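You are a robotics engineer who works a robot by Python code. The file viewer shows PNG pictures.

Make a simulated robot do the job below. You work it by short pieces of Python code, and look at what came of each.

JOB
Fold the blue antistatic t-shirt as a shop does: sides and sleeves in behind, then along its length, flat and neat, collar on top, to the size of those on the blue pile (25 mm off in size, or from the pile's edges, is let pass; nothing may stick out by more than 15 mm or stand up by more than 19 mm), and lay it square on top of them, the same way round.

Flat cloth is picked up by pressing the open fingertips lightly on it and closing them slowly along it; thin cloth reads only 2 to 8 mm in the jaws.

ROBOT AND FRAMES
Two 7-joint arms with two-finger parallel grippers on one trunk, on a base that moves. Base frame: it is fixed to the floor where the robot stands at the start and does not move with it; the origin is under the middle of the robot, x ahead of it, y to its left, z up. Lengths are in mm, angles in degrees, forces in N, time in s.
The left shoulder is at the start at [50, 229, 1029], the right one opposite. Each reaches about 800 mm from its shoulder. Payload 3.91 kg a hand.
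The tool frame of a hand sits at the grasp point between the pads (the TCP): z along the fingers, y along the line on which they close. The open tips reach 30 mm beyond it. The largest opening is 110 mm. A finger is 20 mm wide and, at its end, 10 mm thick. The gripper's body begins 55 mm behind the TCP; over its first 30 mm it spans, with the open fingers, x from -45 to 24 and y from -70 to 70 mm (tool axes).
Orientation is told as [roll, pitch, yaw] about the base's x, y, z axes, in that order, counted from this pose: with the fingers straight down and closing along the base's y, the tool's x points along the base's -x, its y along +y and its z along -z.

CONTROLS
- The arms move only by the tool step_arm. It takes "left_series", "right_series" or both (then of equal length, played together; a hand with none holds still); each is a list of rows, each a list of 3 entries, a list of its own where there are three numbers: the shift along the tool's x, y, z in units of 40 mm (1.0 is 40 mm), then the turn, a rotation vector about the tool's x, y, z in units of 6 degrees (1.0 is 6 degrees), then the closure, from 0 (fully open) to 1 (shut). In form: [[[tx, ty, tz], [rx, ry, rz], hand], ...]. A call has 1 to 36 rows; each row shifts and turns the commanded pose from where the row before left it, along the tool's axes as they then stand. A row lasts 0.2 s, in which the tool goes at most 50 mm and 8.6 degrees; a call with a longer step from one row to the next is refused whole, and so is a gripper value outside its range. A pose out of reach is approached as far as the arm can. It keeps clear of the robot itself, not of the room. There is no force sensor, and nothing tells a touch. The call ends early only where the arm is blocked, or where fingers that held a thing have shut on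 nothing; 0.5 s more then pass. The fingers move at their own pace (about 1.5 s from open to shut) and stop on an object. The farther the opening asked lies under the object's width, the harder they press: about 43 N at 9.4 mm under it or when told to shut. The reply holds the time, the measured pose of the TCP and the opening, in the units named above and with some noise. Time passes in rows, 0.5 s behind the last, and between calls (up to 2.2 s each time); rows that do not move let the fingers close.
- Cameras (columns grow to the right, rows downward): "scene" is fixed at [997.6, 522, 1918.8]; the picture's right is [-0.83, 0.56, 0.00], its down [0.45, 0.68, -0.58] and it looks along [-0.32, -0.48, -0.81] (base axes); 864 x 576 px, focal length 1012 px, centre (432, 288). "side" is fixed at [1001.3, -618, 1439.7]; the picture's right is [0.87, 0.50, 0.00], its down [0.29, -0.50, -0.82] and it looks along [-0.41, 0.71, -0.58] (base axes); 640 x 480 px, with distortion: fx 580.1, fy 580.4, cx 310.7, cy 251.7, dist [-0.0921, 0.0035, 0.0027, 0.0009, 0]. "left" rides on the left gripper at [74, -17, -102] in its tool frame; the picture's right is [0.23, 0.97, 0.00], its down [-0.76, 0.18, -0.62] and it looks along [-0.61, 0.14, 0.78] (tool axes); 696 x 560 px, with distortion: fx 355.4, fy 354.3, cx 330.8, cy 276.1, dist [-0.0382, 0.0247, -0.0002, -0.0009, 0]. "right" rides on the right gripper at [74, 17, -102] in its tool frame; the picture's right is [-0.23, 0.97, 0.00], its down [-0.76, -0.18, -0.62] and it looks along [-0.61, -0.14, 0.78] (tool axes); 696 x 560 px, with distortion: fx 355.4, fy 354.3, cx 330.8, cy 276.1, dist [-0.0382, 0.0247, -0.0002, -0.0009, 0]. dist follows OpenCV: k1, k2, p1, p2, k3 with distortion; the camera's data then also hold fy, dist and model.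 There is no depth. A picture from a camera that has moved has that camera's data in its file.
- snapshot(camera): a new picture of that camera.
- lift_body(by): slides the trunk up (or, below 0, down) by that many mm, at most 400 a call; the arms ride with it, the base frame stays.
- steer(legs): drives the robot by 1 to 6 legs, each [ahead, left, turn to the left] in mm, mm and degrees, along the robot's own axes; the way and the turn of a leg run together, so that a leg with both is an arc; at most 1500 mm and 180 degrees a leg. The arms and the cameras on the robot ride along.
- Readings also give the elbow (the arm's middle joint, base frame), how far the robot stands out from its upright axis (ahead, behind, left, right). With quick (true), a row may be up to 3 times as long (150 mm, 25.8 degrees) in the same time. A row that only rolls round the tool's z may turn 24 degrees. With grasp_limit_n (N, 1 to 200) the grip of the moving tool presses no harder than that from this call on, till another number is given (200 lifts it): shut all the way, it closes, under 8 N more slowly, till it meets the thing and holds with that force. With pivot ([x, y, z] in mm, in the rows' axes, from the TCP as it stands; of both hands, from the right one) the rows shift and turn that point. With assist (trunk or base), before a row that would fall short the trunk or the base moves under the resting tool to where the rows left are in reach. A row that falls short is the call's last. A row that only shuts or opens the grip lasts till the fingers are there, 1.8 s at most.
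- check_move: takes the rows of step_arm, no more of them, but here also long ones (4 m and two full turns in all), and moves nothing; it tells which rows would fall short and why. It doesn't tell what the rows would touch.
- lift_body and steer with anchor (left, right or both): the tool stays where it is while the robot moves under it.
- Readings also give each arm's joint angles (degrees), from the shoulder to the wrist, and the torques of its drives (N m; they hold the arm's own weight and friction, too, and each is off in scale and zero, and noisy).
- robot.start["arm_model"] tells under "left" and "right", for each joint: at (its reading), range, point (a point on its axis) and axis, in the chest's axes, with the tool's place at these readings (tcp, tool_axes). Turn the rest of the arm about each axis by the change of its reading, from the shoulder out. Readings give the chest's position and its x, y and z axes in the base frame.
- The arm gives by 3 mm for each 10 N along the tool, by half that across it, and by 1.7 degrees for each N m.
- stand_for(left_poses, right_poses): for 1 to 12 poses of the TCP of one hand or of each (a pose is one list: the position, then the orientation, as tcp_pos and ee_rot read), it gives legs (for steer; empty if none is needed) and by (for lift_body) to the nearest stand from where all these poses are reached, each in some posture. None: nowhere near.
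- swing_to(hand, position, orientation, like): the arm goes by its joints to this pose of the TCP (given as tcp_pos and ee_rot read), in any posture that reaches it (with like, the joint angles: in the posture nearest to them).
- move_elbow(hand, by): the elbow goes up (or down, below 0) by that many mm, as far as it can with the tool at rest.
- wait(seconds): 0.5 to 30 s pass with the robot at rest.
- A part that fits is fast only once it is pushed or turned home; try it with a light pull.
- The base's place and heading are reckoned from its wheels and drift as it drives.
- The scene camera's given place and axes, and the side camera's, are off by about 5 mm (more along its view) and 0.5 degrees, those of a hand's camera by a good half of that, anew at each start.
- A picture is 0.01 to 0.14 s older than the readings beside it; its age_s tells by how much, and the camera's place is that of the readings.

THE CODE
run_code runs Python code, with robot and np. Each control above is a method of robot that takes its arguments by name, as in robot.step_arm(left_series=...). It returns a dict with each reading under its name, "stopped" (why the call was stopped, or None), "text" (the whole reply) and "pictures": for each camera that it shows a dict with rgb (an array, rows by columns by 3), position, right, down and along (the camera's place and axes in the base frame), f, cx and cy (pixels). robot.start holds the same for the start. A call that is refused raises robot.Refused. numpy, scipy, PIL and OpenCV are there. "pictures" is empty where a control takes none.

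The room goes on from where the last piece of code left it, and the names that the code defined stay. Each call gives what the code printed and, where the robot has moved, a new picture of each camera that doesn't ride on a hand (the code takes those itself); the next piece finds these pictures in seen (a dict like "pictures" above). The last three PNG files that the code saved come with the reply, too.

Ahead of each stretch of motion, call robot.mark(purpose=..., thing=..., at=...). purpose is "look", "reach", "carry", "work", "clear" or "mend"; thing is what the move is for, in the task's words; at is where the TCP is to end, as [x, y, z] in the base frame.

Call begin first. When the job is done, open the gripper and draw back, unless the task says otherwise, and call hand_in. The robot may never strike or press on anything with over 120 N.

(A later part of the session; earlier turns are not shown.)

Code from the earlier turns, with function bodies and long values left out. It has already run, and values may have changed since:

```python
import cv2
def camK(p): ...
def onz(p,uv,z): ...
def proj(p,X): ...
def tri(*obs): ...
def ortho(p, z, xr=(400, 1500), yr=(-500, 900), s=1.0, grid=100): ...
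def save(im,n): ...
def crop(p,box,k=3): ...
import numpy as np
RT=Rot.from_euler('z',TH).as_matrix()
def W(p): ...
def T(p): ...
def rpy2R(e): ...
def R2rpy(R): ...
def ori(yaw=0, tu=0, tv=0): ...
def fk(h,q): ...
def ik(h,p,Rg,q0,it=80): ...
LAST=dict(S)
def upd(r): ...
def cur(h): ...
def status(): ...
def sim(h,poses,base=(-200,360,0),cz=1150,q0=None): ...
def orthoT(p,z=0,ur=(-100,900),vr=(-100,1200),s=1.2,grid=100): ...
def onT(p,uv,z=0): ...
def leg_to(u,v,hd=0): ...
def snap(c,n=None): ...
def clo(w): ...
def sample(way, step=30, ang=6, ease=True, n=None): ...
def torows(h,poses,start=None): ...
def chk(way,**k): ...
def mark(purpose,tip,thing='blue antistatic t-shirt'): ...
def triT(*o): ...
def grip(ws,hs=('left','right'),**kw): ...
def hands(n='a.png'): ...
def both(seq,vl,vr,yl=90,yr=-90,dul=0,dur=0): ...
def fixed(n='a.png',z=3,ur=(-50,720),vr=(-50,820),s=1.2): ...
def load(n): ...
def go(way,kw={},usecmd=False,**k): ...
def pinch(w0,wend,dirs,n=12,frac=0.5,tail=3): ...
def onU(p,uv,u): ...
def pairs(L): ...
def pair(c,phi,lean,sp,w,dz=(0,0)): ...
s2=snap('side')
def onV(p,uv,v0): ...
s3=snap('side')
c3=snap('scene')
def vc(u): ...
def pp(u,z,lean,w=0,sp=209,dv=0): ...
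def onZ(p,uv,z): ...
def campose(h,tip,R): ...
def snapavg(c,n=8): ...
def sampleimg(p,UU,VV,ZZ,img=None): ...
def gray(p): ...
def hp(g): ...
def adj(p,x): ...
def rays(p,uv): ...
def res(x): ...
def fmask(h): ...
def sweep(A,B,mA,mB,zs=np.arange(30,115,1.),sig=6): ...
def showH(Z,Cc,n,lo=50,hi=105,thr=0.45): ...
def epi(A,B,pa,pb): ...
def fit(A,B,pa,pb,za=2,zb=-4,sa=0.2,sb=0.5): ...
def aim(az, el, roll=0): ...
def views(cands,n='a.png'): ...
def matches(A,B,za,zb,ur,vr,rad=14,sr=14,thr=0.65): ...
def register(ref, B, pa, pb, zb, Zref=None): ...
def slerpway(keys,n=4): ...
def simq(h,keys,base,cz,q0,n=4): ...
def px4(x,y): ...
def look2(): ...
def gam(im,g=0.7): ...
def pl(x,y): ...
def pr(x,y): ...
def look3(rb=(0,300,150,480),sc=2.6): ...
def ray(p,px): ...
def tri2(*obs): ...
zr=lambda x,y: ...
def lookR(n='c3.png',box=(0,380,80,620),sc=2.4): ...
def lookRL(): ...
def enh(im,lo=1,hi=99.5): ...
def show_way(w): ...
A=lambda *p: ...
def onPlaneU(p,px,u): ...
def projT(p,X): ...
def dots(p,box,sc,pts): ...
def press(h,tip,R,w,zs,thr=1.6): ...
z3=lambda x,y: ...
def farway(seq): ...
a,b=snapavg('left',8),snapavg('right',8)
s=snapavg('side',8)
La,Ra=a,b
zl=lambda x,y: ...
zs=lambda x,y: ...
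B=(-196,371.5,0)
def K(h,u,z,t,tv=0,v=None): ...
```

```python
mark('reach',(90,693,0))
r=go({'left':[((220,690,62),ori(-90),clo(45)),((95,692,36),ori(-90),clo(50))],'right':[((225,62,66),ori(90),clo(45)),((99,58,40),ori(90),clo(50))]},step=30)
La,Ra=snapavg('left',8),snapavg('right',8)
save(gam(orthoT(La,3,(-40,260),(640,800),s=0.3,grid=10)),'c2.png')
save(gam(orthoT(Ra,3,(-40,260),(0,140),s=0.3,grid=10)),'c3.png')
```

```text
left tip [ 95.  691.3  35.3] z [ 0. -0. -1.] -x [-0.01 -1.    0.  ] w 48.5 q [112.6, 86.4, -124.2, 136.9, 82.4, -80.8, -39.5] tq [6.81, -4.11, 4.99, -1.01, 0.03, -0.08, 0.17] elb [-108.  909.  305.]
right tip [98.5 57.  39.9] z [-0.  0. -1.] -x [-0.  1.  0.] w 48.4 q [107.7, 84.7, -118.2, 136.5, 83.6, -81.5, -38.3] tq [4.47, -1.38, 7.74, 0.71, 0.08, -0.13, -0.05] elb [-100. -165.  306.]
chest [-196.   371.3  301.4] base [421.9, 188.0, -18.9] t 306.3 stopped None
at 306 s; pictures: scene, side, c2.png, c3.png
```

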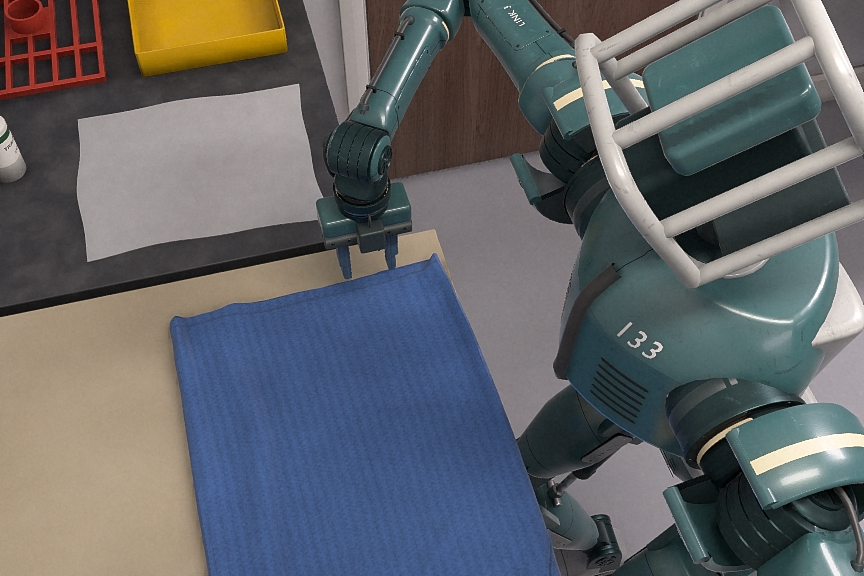

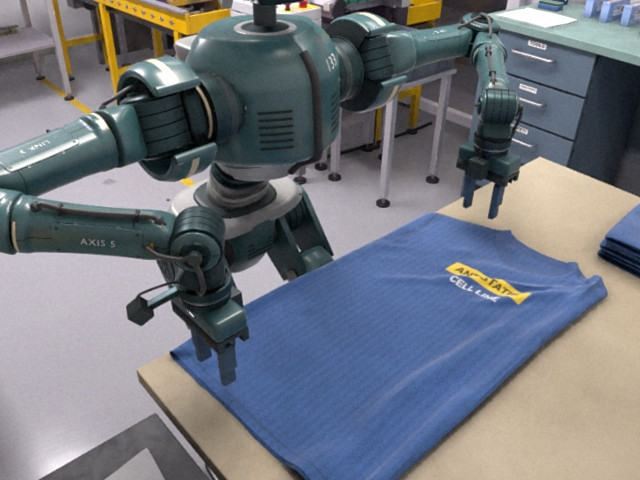

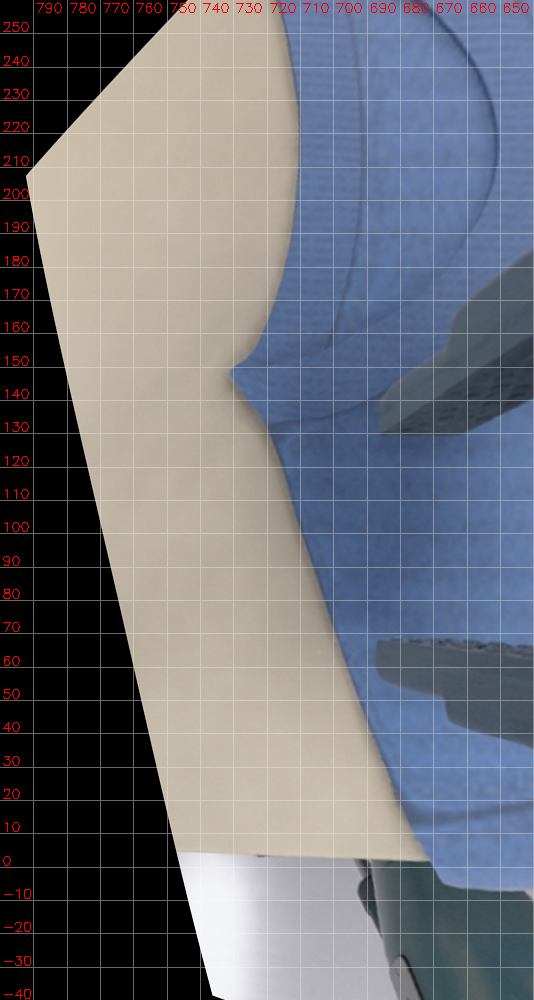

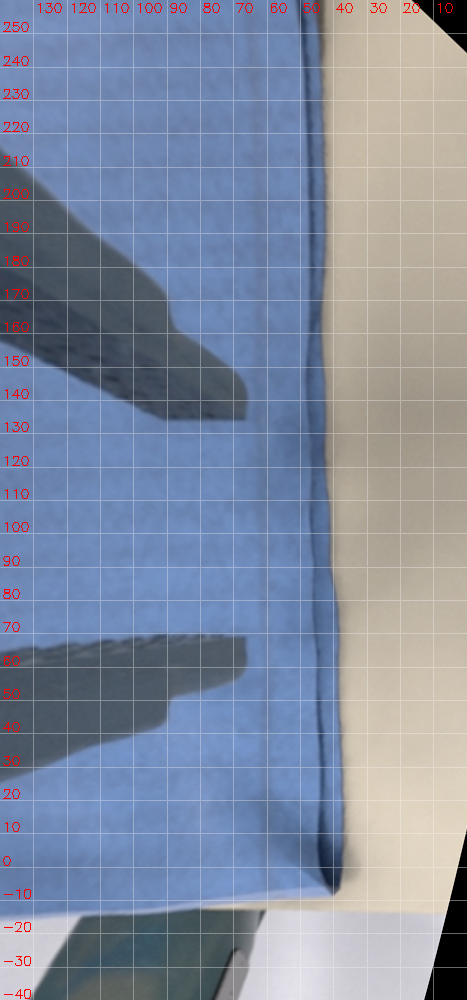

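```python
r=go({'left':[((88,685,18),ori(-90),clo(50)),((87,684,1),ori(-90),clo(50))],'right':[((100,60,22),ori(90),clo(50)),((100,60,7),ori(90),clo(50))]},step=12)
r=go({'left':[((87,684,-5),ori(-90),clo(50))],'right':[((100,60,1),ori(90),clo(50))]},usecmd=True)
```

```text
left tip [ 86.7 684.2   1.3] z [-0.01 -0.   -1.  ] -x [ 0. -1. -0.] w 48.5 q [107.0, 84.1, -127.2, 137.0, 76.4, -75.2, -35.6] tq [6.29, -2.41, 4.37, 0.17, -0.13, -0.09, 0.26] elb [-96. 907. 304.]
right tip [100.4  60.2   7.7] z [-0.    0.01 -1.  ] -x [-0.    1.    0.01] w 48.4 q [102.7, 82.3, -120.8, 134.9, 78.4, -75.9, -36.6] tq [4.1, -0.71, 7.1, 1.35, -0.03, 0.0, 0.01] elb [ -88. -163.  304.]
chest [-196.1  371.4  301.4] base [421.9, 188.0, -18.9] t 307.8 stopped None
left tip [ 86.5 684.4  -0.5] z [-0.01 -0.   -1.  ] -x [ 0. -1. -0.] w 48.5 q [106.5, 83.8, -127.2, 136.7, 76.1, -74.8, -35.6] tq [4.88, -3.4, 2.38, -0.8, -0.01, 0.24, 0.2] elb [-95. 907. 304.]
right tip [100.2  60.2   3.8] z [-0.  0. -1.] -x [-0.  1.  0.] w 48.5 q [102.0, 82.0, -121.0, 134.7, 77.6, -75.2, -36.4] tq [3.31, -0.78, 5.76, 1.15, 0.0, 0.04, -0.05] elb [ -86. -162.  304.]
chest [-196.8  371.5  301.6] base [421.9, 188.0, -18.9] t 308.5 stopped None
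at 309 s; pictures: scene, side
```

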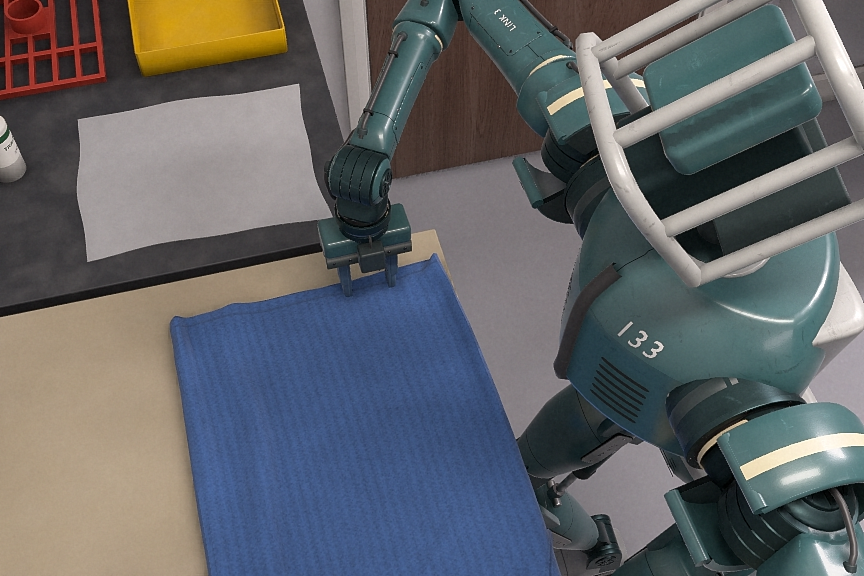

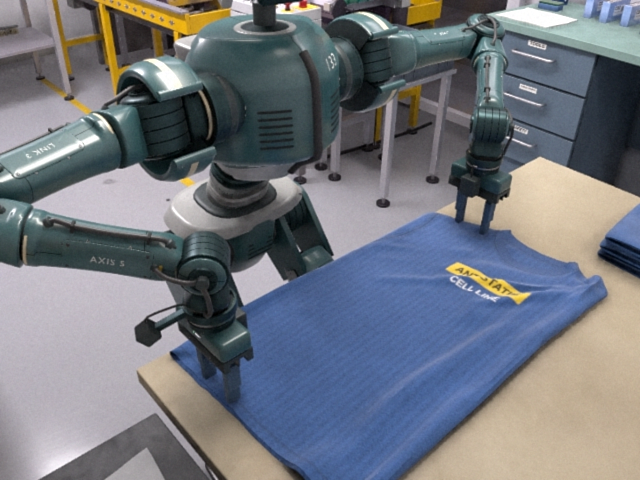

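```python
r=grip([42,34,26,18,10,0])
a,b=snapavg('left',4),snapavg('right',4)
save(gam(np.hstack([cv2.resize(a['rgb'][40:330,140:520],None,fx=2,fy=2,interpolation=cv2.INTER_CUBIC),cv2.resize(b['rgb'][40:330,140:520],None,fx=2,fy=2,interpolation=cv2.INTER_CUBIC)])),'c2.png')
```

```text
left tip [ 87.4 683.9  -0.7] z [ 0. -0. -1.] -x [ 0. -1.  0.] w 3.6 q [106.3, 83.9, -127.0, 136.8, 75.8, -74.6, -35.6] tq [3.98, -2.67, 2.01, -0.78, 0.0, -0.03, 0.2] elb [-95. 907. 303.]
right tip [100.1  60.4   4. ] z [-0. -0. -1.] -x [-0.  1. -0.] w 3.2 q [101.9, 81.7, -120.9, 134.8, 77.5, -75.5, -36.1] tq [3.48, -0.76, 5.4, 0.95, -0.18, 0.04, -0.04] elb [ -84. -161.  304.]
chest [-196.7  371.4  301.3] base [421.9, 188.0, -18.9] t 311.5 stopped None
at 312 s; pictures: scene, side, c2.png
```

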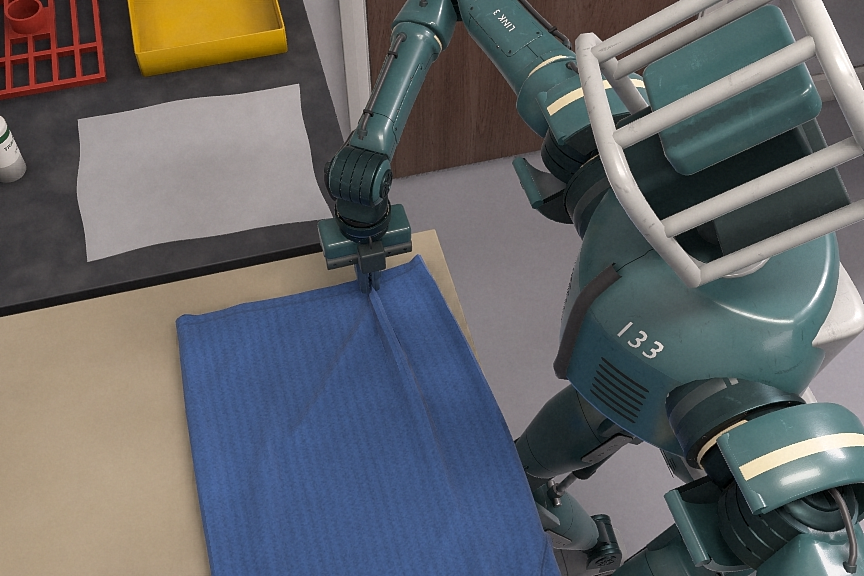

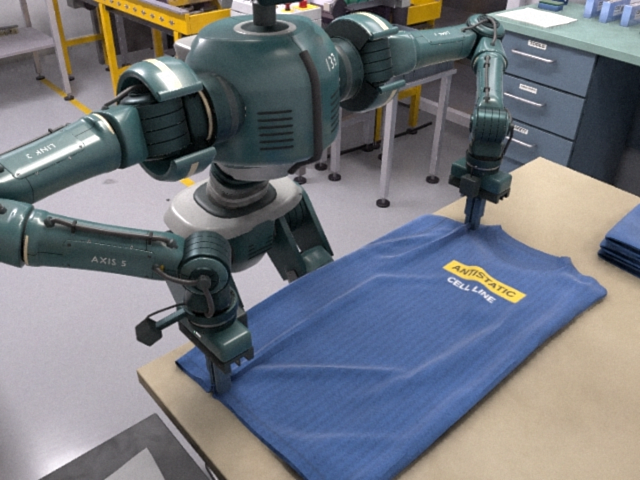

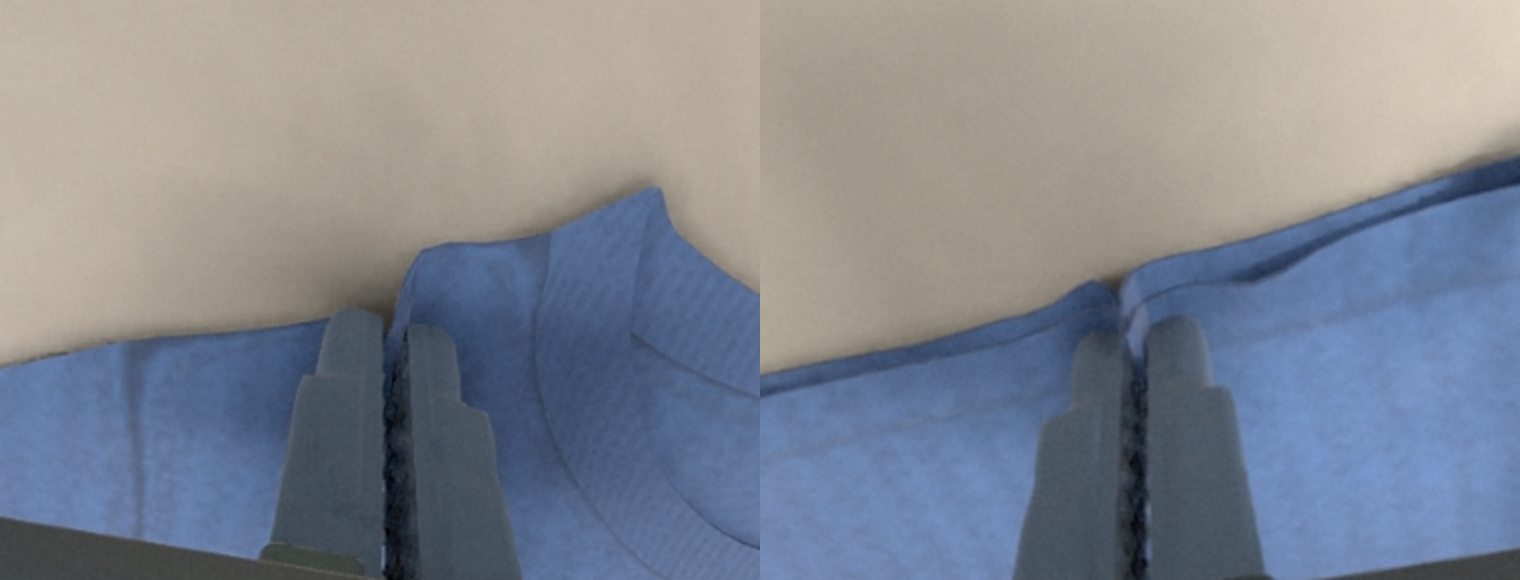

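```python
mark('work',(135,684,500))
def nearway(seq,vl=684,vr=60,du=10): return {'left':[((u,vl,z-1),ori(-90,t,0),1.0) for u,z,t in seq],'right':[((u+du,vr,z+4),ori(90,t,0),1.0) for u,z,t in seq]}
r=go(nearway([(95,22,0),(195,125,4),(300,265,10)]),usecmd=True,step=28)
r=upd(robot.lift_body(by=180)); status()
r=go(nearway([(215,485,15),(135,505,20)]),step=24)
s=snapavg('side',12)
save(gam(cv2.resize(s['rgb'][0:420,130:600],None,fx=2.8,fy=2.8,interpolation=cv2.INTER_CUBIC)),'c1.png')
```

```text
left tip [300.4 685.1 264.5] z [ 0.18  0.01 -0.98] -x [ 0.01 -1.   -0.01] w 3.5 q [123.7, 55.0, -103.7, 91.8, 103.2, -95.5, -53.8] tq [12.05, -3.74, 5.7, -3.27, -0.41, 0.22, 0.17] elb [ 18. 843. 404.]
right tip [309.4  60.7 269.7] z [ 0.18 -0.   -0.98] -x [-0.  1. -0.] w 3.2 q [122.7, 53.1, -102.5, 88.9, 103.2, -96.1, -55.3] tq [8.91, -1.39, 9.19, -1.88, -0.45, 0.2, 0.02] elb [ 26. -94. 406.]
chest [-196.1  371.5  300.9] base [421.9, 188.0, -18.9] t 314.8 stopped None
left tip [300.4 685.2 442.8] z [ 0.17 -0.   -0.99] -x [ 0.01 -1.    0.  ] w 3.5 q [123.8, 55.0, -104.0, 91.5, 103.7, -95.4, -54.0] tq [13.03, -4.73, 6.08, -3.64, -0.28, 0.07, 0.17] elb [ 18. 843. 584.]
right tip [310.   60.3 448.6] z [ 0.18 -0.   -0.98] -x [-0.  1. -0.] w 3.2 q [123.8, 52.9, -104.3, 88.7, 103.9, -95.3, -55.6] tq [9.3, -2.3, 9.47, -2.86, -0.31, 0.03, 0.02] elb [ 25. -93. 589.]
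chest [-195.8  371.5  480.1] base [421.9, 188.0, -18.9] t 317.8 stopped None
left tip [134.3 684.5 504.8] z [ 0.35  0.   -0.94] -x [-0. -1. -0.] w 3.5 q [142.0, 75.8, -93.8, 124.6, 112.3, -107.5, -38.1] tq [6.14, -7.37, 3.98, -4.83, -0.41, 0.21, 0.25] elb [-86. 896. 555.]
right tip [144.8  61.1 510.5] z [ 0.34  0.01 -0.94] -x [0.   1.   0.01] w 3.2 q [140.3, 73.9, -93.1, 121.7, 111.9, -107.2, -38.6] tq [4.1, -3.36, 6.78, -3.68, -0.55, 0.11, -0.04] elb [ -78. -150.  561.]
chest [-196.2  371.8  480.2] base [421.9, 188.0, -18.9] t 320.4 stopped None
at 323 s; pictures: scene, side, c1.png
```

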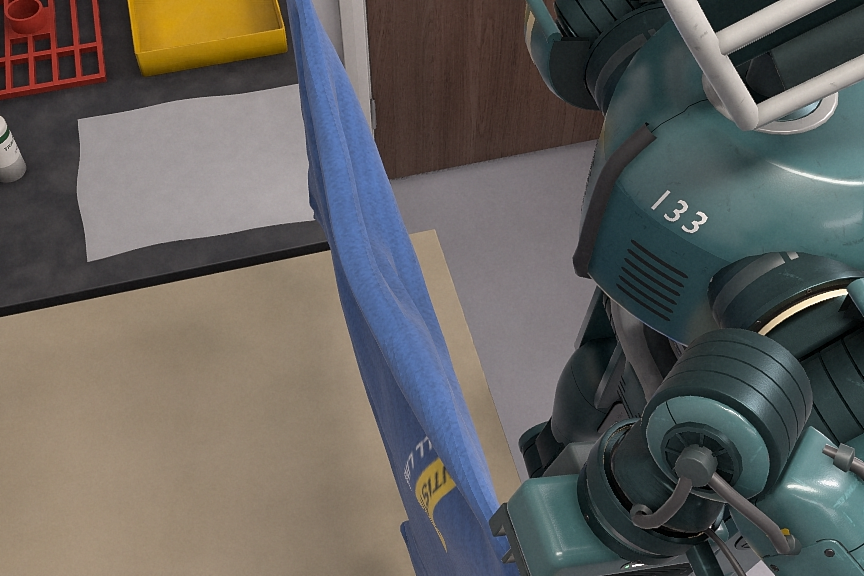

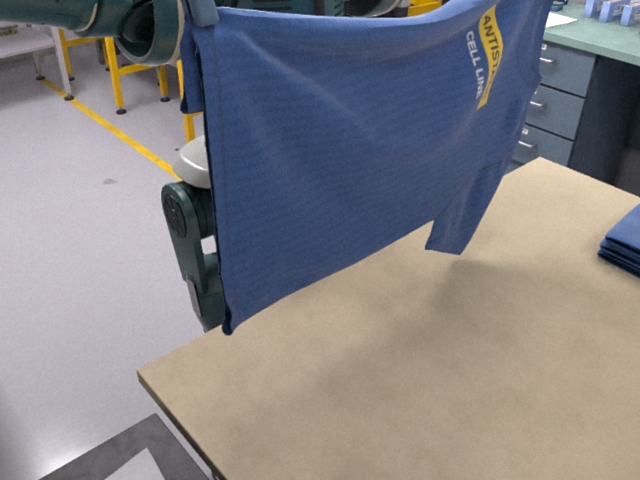

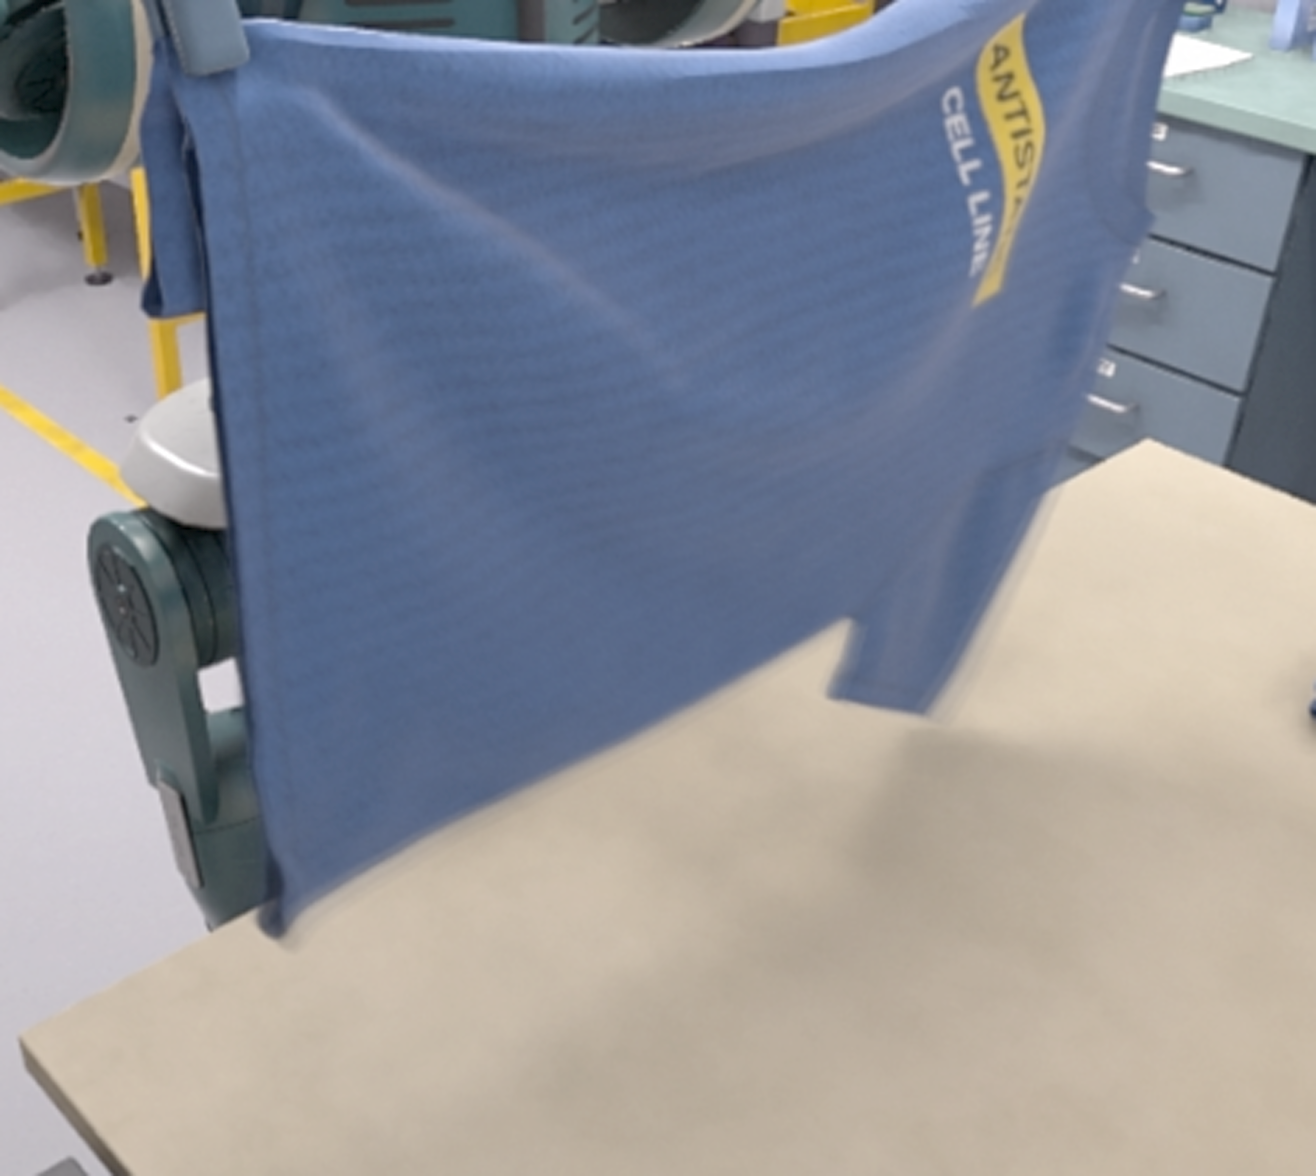

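```python
def hang():
    s=snapavg('side',6); c=snapavg('scene',3)
    pl_,pr_=cur('left')[0],cur('right')[0]
    u0=(pl_[0]+pr_[0])/2+3
    # view of the hanging plane u=u0
    vs=np.arange(800,-20,-0.8); zs=np.arange(560,-20,-0.8)
    V,Z=np.meshgrid(vs,zs); P=np.stack([np.full_like(V,u0),V,Z],-1).reshape(-1,3)
    Xb=np.array([W(np.zeros(3))])+P@RT.T-np.array(s['position'])
    cc=np.c_[Xb@np.array(s['right']),Xb@np.array(s['down']),Xb@np.array(s['along'])]
    Kk=np.array([[s['f'],0,s['cx']],[0,s['fy'],s['cy']],[0,0,1.]])
    px=cv2.projectPoints(cc,np.zeros(3),np.zeros(3),Kk,np.array(s['dist'],float))[0].reshape(*V.shape,2).astype(np.float32)
    im=gam(cv2.remap(s['rgb'],px[...,0],px[...,1],cv2.INTER_CUBIC))
    for z in range(0,560,50):
        y=int((560-z)/0.8); cv2.line(im,(0,y),(im.shape[1],y),(255,255,255),1); cv2.putText(im,str(z),(2,y-3),0,0.45,(255,0,0),1)
    for v in range(0,800,100):
        x=int((800-v)/0.8); cv2.line(im,(x,0),(x,im.shape[0]),(255,255,255),1); cv2.putText(im,str(v),(x+2,12),0,0.45,(255,0,0),1)
    save(im,'c1.png'); return s,c
s,c=hang()
a,b=hands('c2.png')
```

```text
at 323 s; pictures: c1.png, c2.png
```

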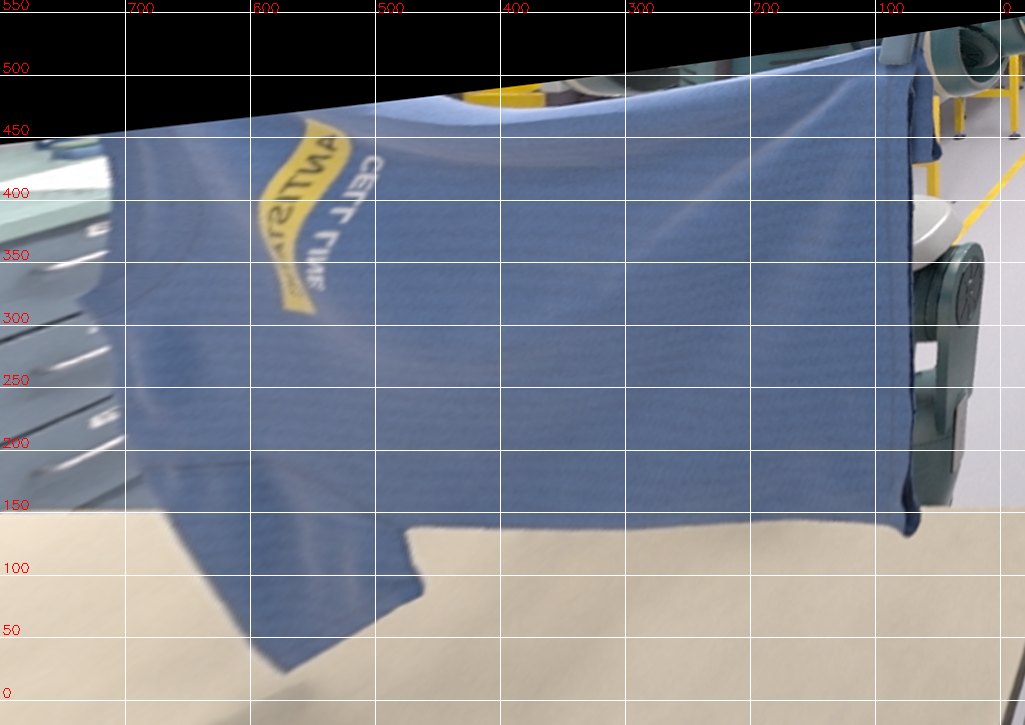

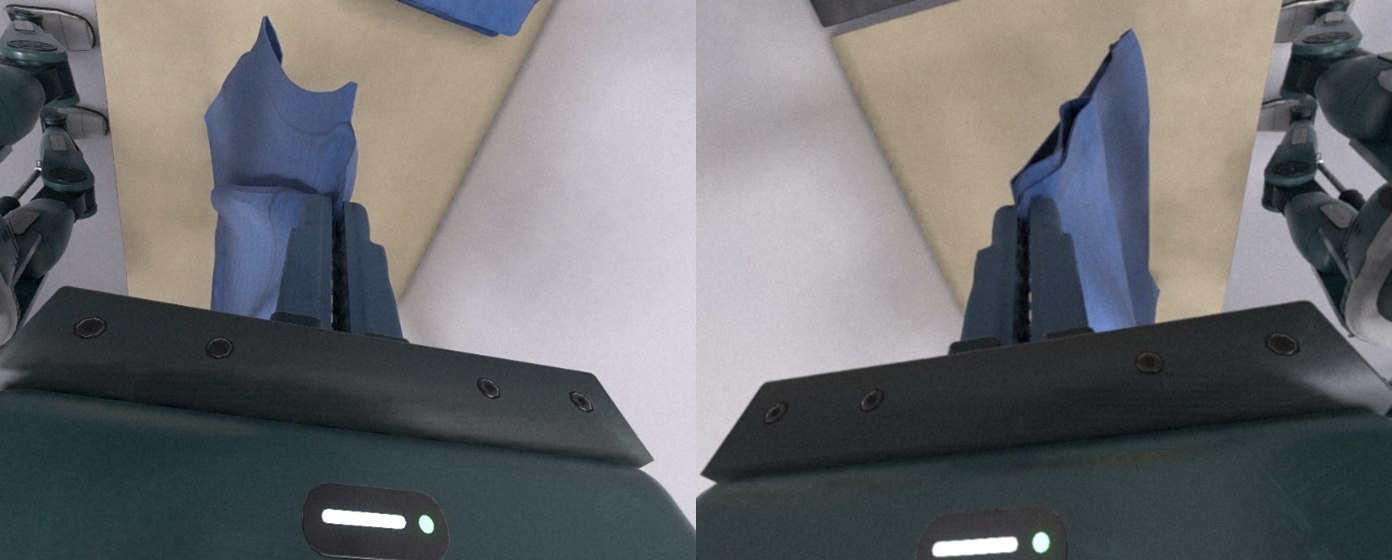

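```python
r=go(nearway([(128,500,20)],vl=688.5,vr=55.5),usecmd=True,step=3)
r=upd(robot.wait(seconds=0.5))
s,c=hang()
```

```text
left tip [127.9 688.9 500.3] z [ 0.35  0.   -0.94] -x [-0. -1. -0.] w 3.5 q [142.0, 77.6, -93.4, 125.8, 112.4, -108.1, -38.5] tq [6.39, -6.86, 4.1, -4.4, -0.54, 0.24, 0.27] elb [-91. 899. 548.]
right tip [137.5  55.9 505.1] z [ 0.34  0.   -0.94] -x [0.   1.   0.01] w 3.2 q [140.3, 75.8, -92.7, 123.4, 112.0, -107.7, -38.8] tq [4.84, -3.72, 6.72, -3.85, -0.58, 0.09, 0.02] elb [ -85. -153.  553.]
chest [-196.1  371.5  480.2] base [421.9, 188.0, -18.9] t 324.6 stopped None
at 325 s; pictures: scene, side, c1.png
```

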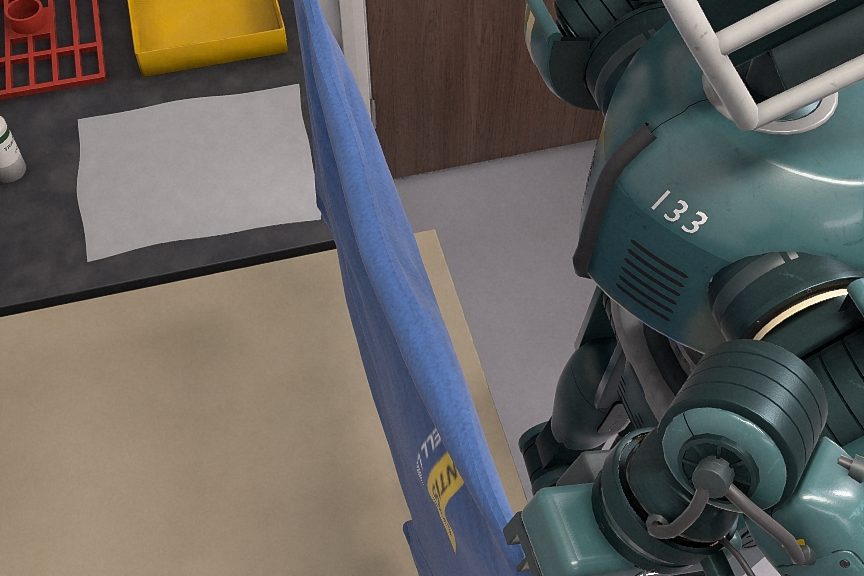

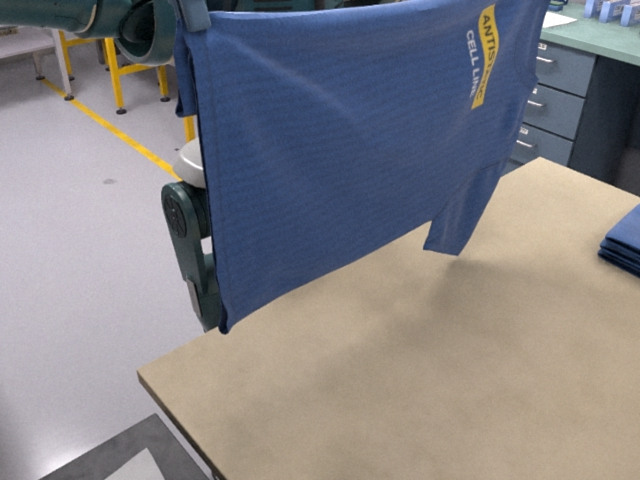

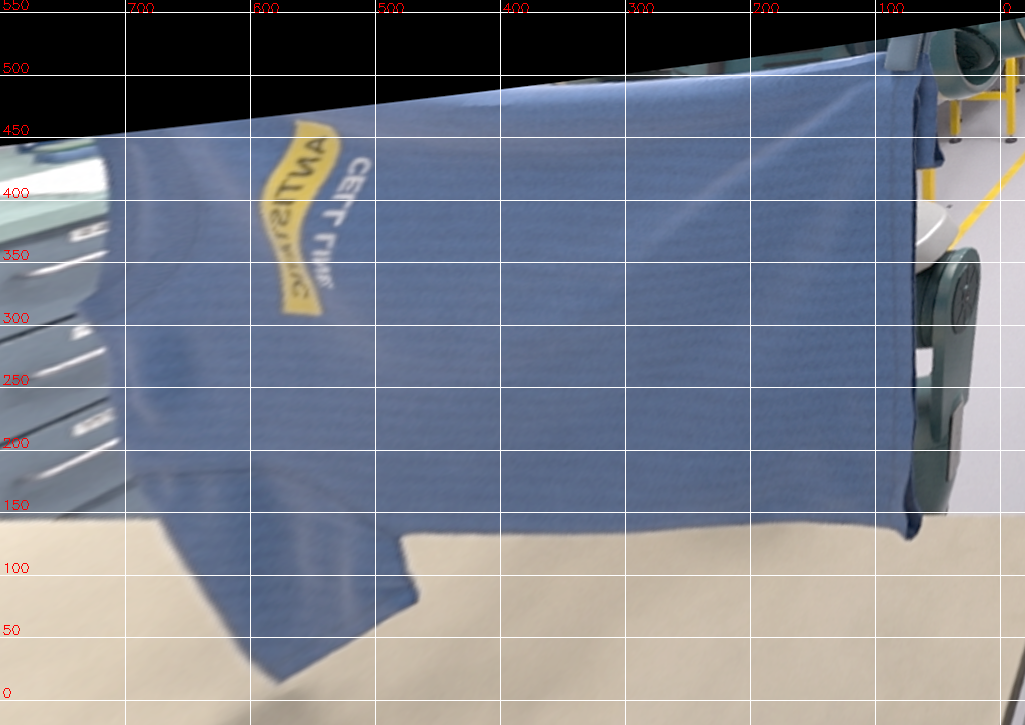

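```python
mark('work',(385,690,258))
NW=lambda seq:nearway(seq,vl=690,vr=55,du=0)
r=go(NW([(165,481,17),(240,402,10),(262,373,8),(300,350,6),(345,300,3)]),step=18)
s=snapavg('side',4); c=snapavg('scene',4)
fixed('c1.png',3,(60,480),(0,820),0.8)
a,b=hands('c2.png')
```

```text
left tip [344.6 690.5 298.2] z [ 0.05 -0.   -1.  ] -x [-0. -1.  0.] w 3.5 q [107.0, 49.1, -109.7, 81.2, 100.6, -82.8, -60.2] tq [14.23, -2.57, 6.16, -3.04, -0.12, -0.13, 0.2] elb [ 63. 822. 538.]
right tip [345.5  54.5 304.3] z [ 0.06  0.   -1.  ] -x [-0.01  1.   -0.  ] w 3.2 q [108.3, 48.6, -110.5, 81.3, 101.1, -82.5, -60.1] tq [10.4, -0.79, 9.54, -1.58, -0.25, -0.14, 0.04] elb [ 63. -78. 543.]
chest [-196.3  371.6  481.2] base [421.9, 188.0, -18.9] t 329.6 stopped None
at 330 s; pictures: scene, side, c1.png, c2.png
```

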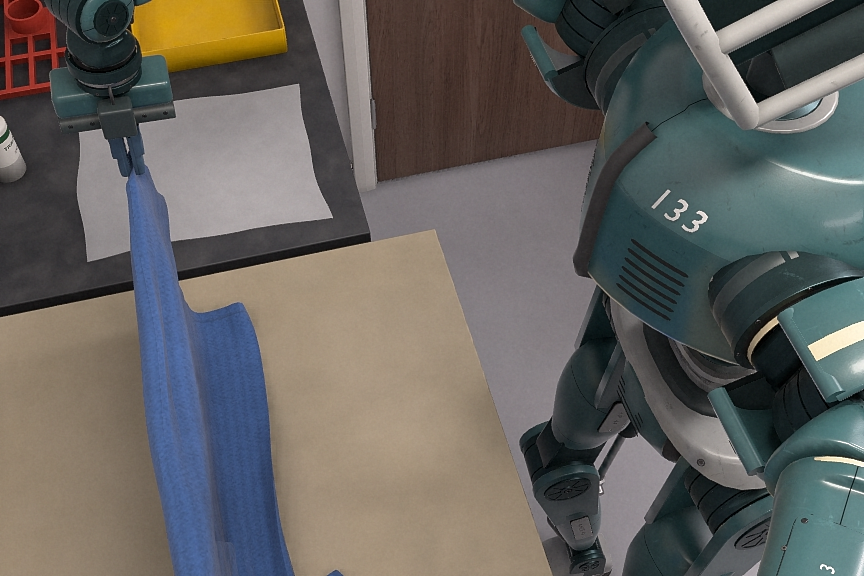

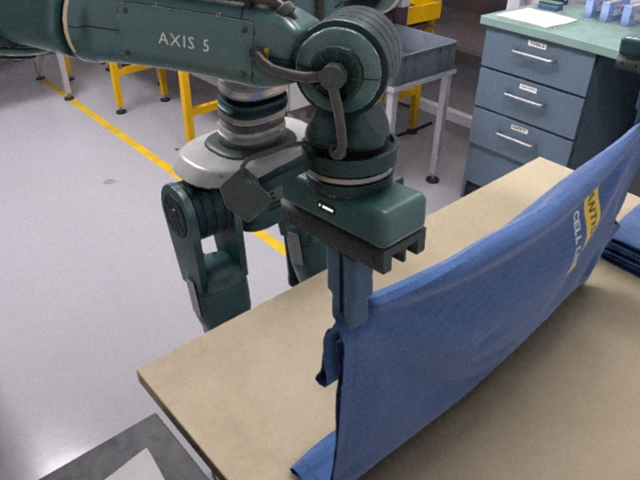

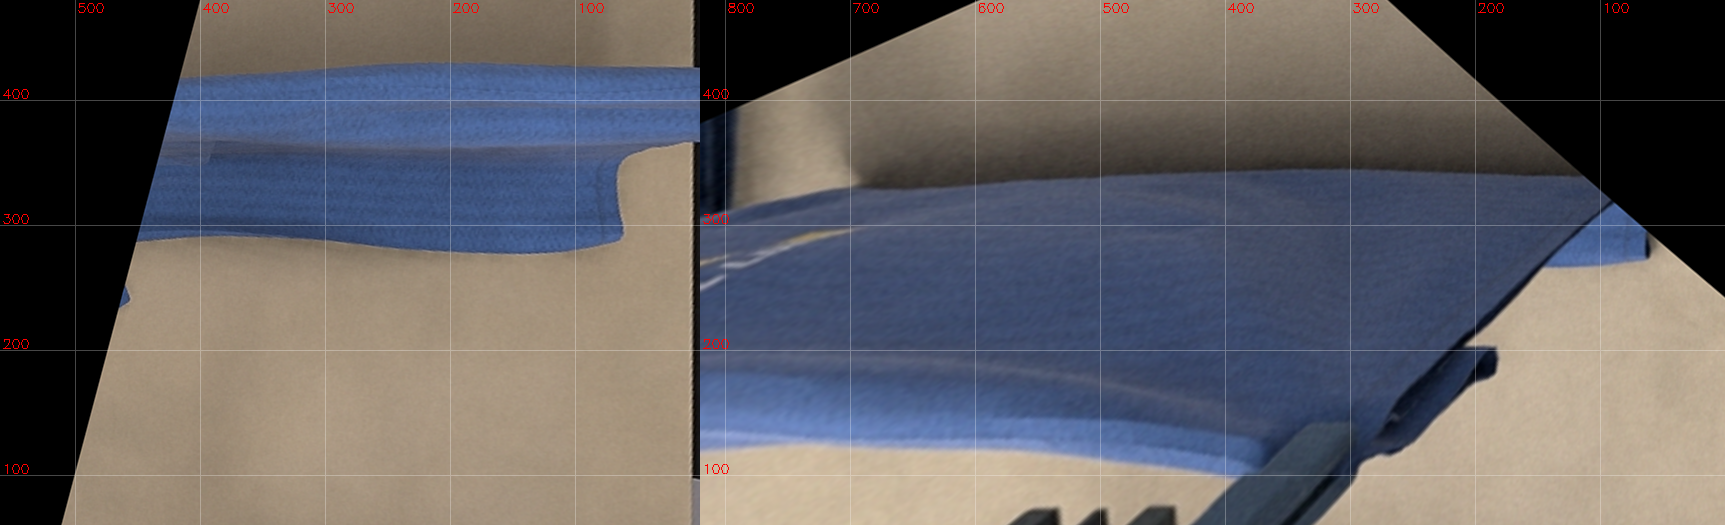

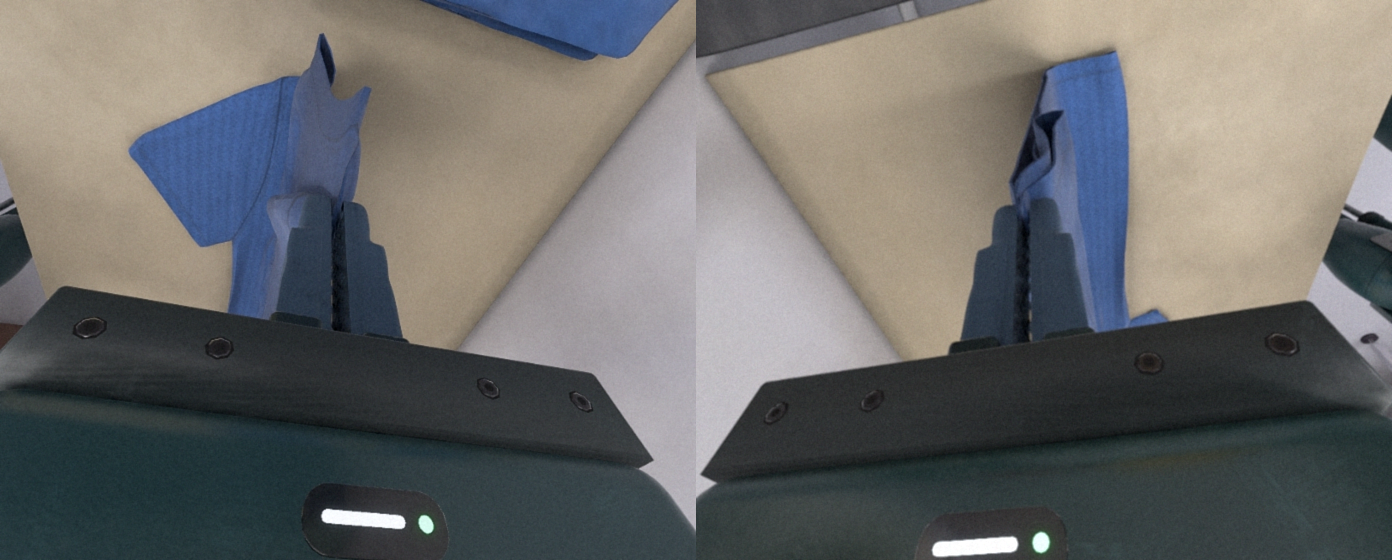

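```python
La,Ra=snapavg('left',8),snapavg('right',8)
save(gam(orthoT(La,4,(120,420),(300,780),s=0.45,grid=20)),'c2.png')
save(gam(orthoT(Ra,4,(120,420),(0,520),s=0.45,grid=20)),'c3.png')
save(gam(cv2.resize(c['rgb'][270:576,120:420],None,fx=3,fy=3,interpolation=cv2.INTER_CUBIC)),'c1.png')
```

```text
at 330 s; pictures: c2.png, c3.png, c1.png
```

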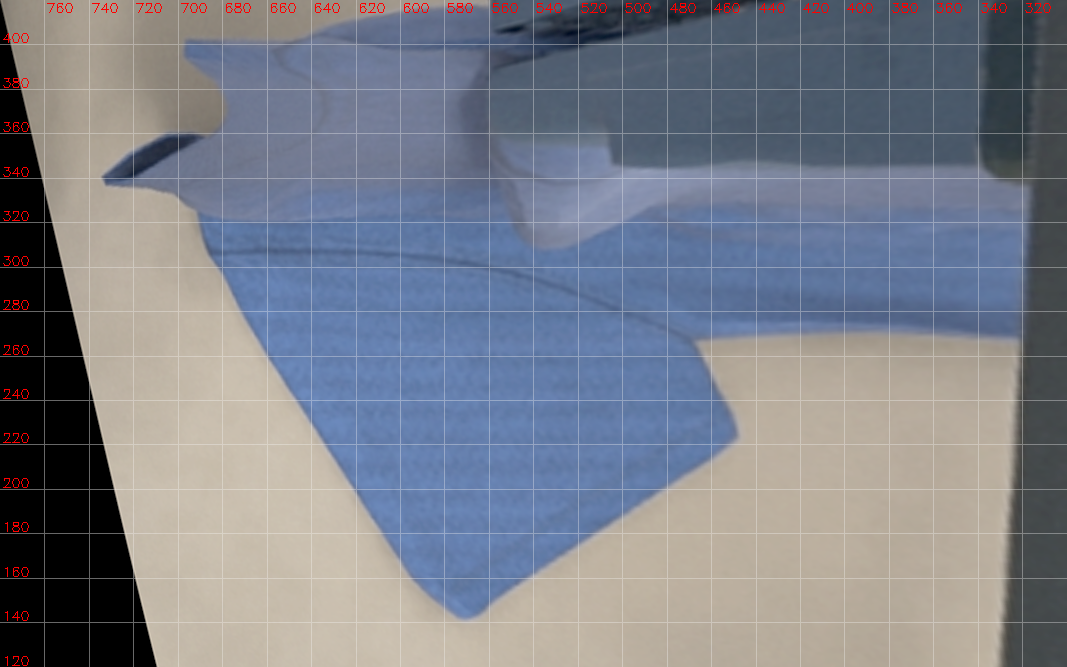

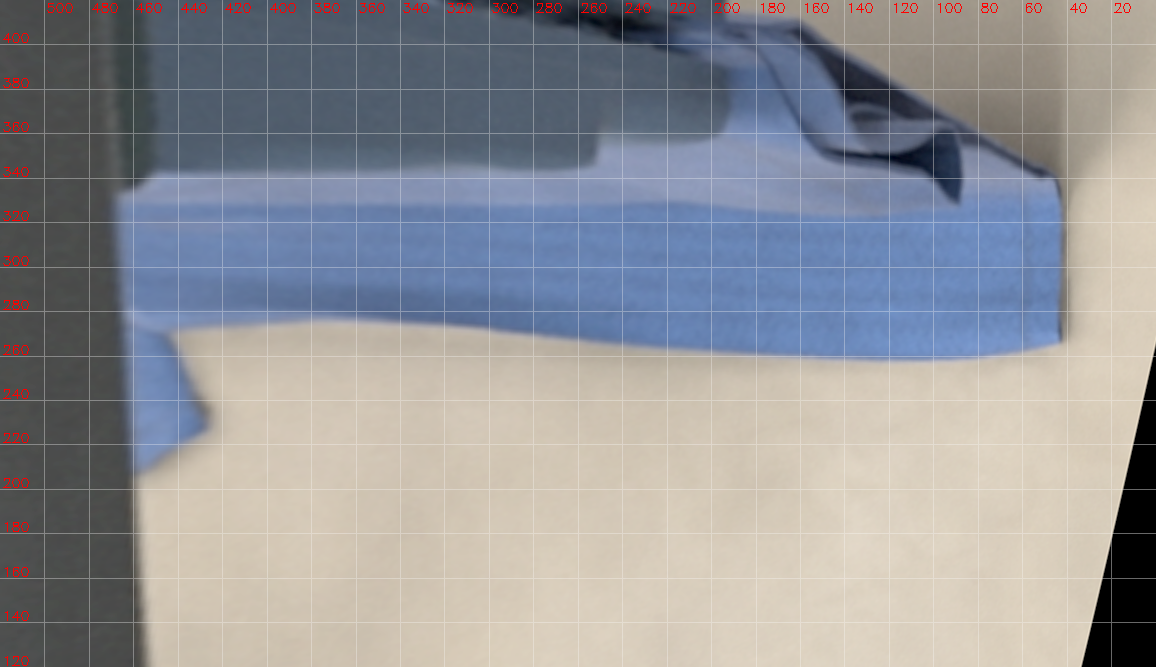

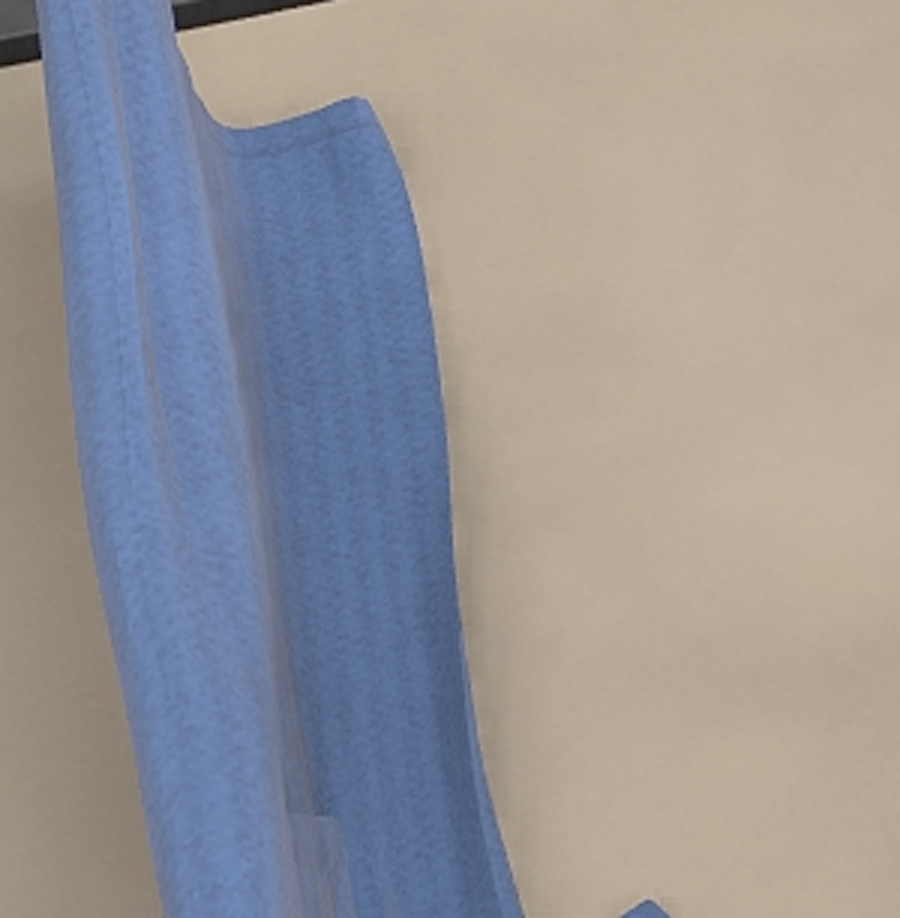

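```python
wy=NW([(400,286,7),(450,280,14)])
chk(wy)
r=go(wy,step=16)
c=snapavg('scene',4)
La,Ra=snapavg('left',6),snapavg('right',6)
save(gam(orthoT(La,4,(120,420),(300,780),s=0.45,grid=20)),'c2.png')
save(gam(orthoT(Ra,4,(120,420),(0,520),s=0.45,grid=20)),'c3.png')
save(gam(cv2.resize(c['rgb'][270:576,100:400],None,fx=3,fy=3,interpolation=cv2.INTER_CUBIC)),'c1.png')
```

```text
5 rows: every row is in reach
left tip [449.4 690.1 279.1] z [ 0.24 -0.   -0.97] -x [-0. -1. -0.] w 3.5 q [99.7, 37.4, -107.4, 59.1, 97.6, -71.3, -69.1] tq [17.52, -0.49, 4.98, -2.67, -0.32, 0.23, 0.24] elb [109. 773. 519.]
right tip [450.5  54.2 283.7] z [ 0.24 -0.01 -0.97] -x [ 0.    1.   -0.01] w 3.2 q [100.9, 36.5, -109.1, 58.4, 99.0, -71.2, -69.2] tq [12.01, 0.27, 7.94, -2.1, -0.46, 0.31, 0.01] elb [110. -28. 524.]
chest [-196.2  371.8  481.3] base [421.9, 188.0, -18.9] t 332.5 stopped None
at 334 s; pictures: scene, side, c2.png, c3.png, c1.png
```

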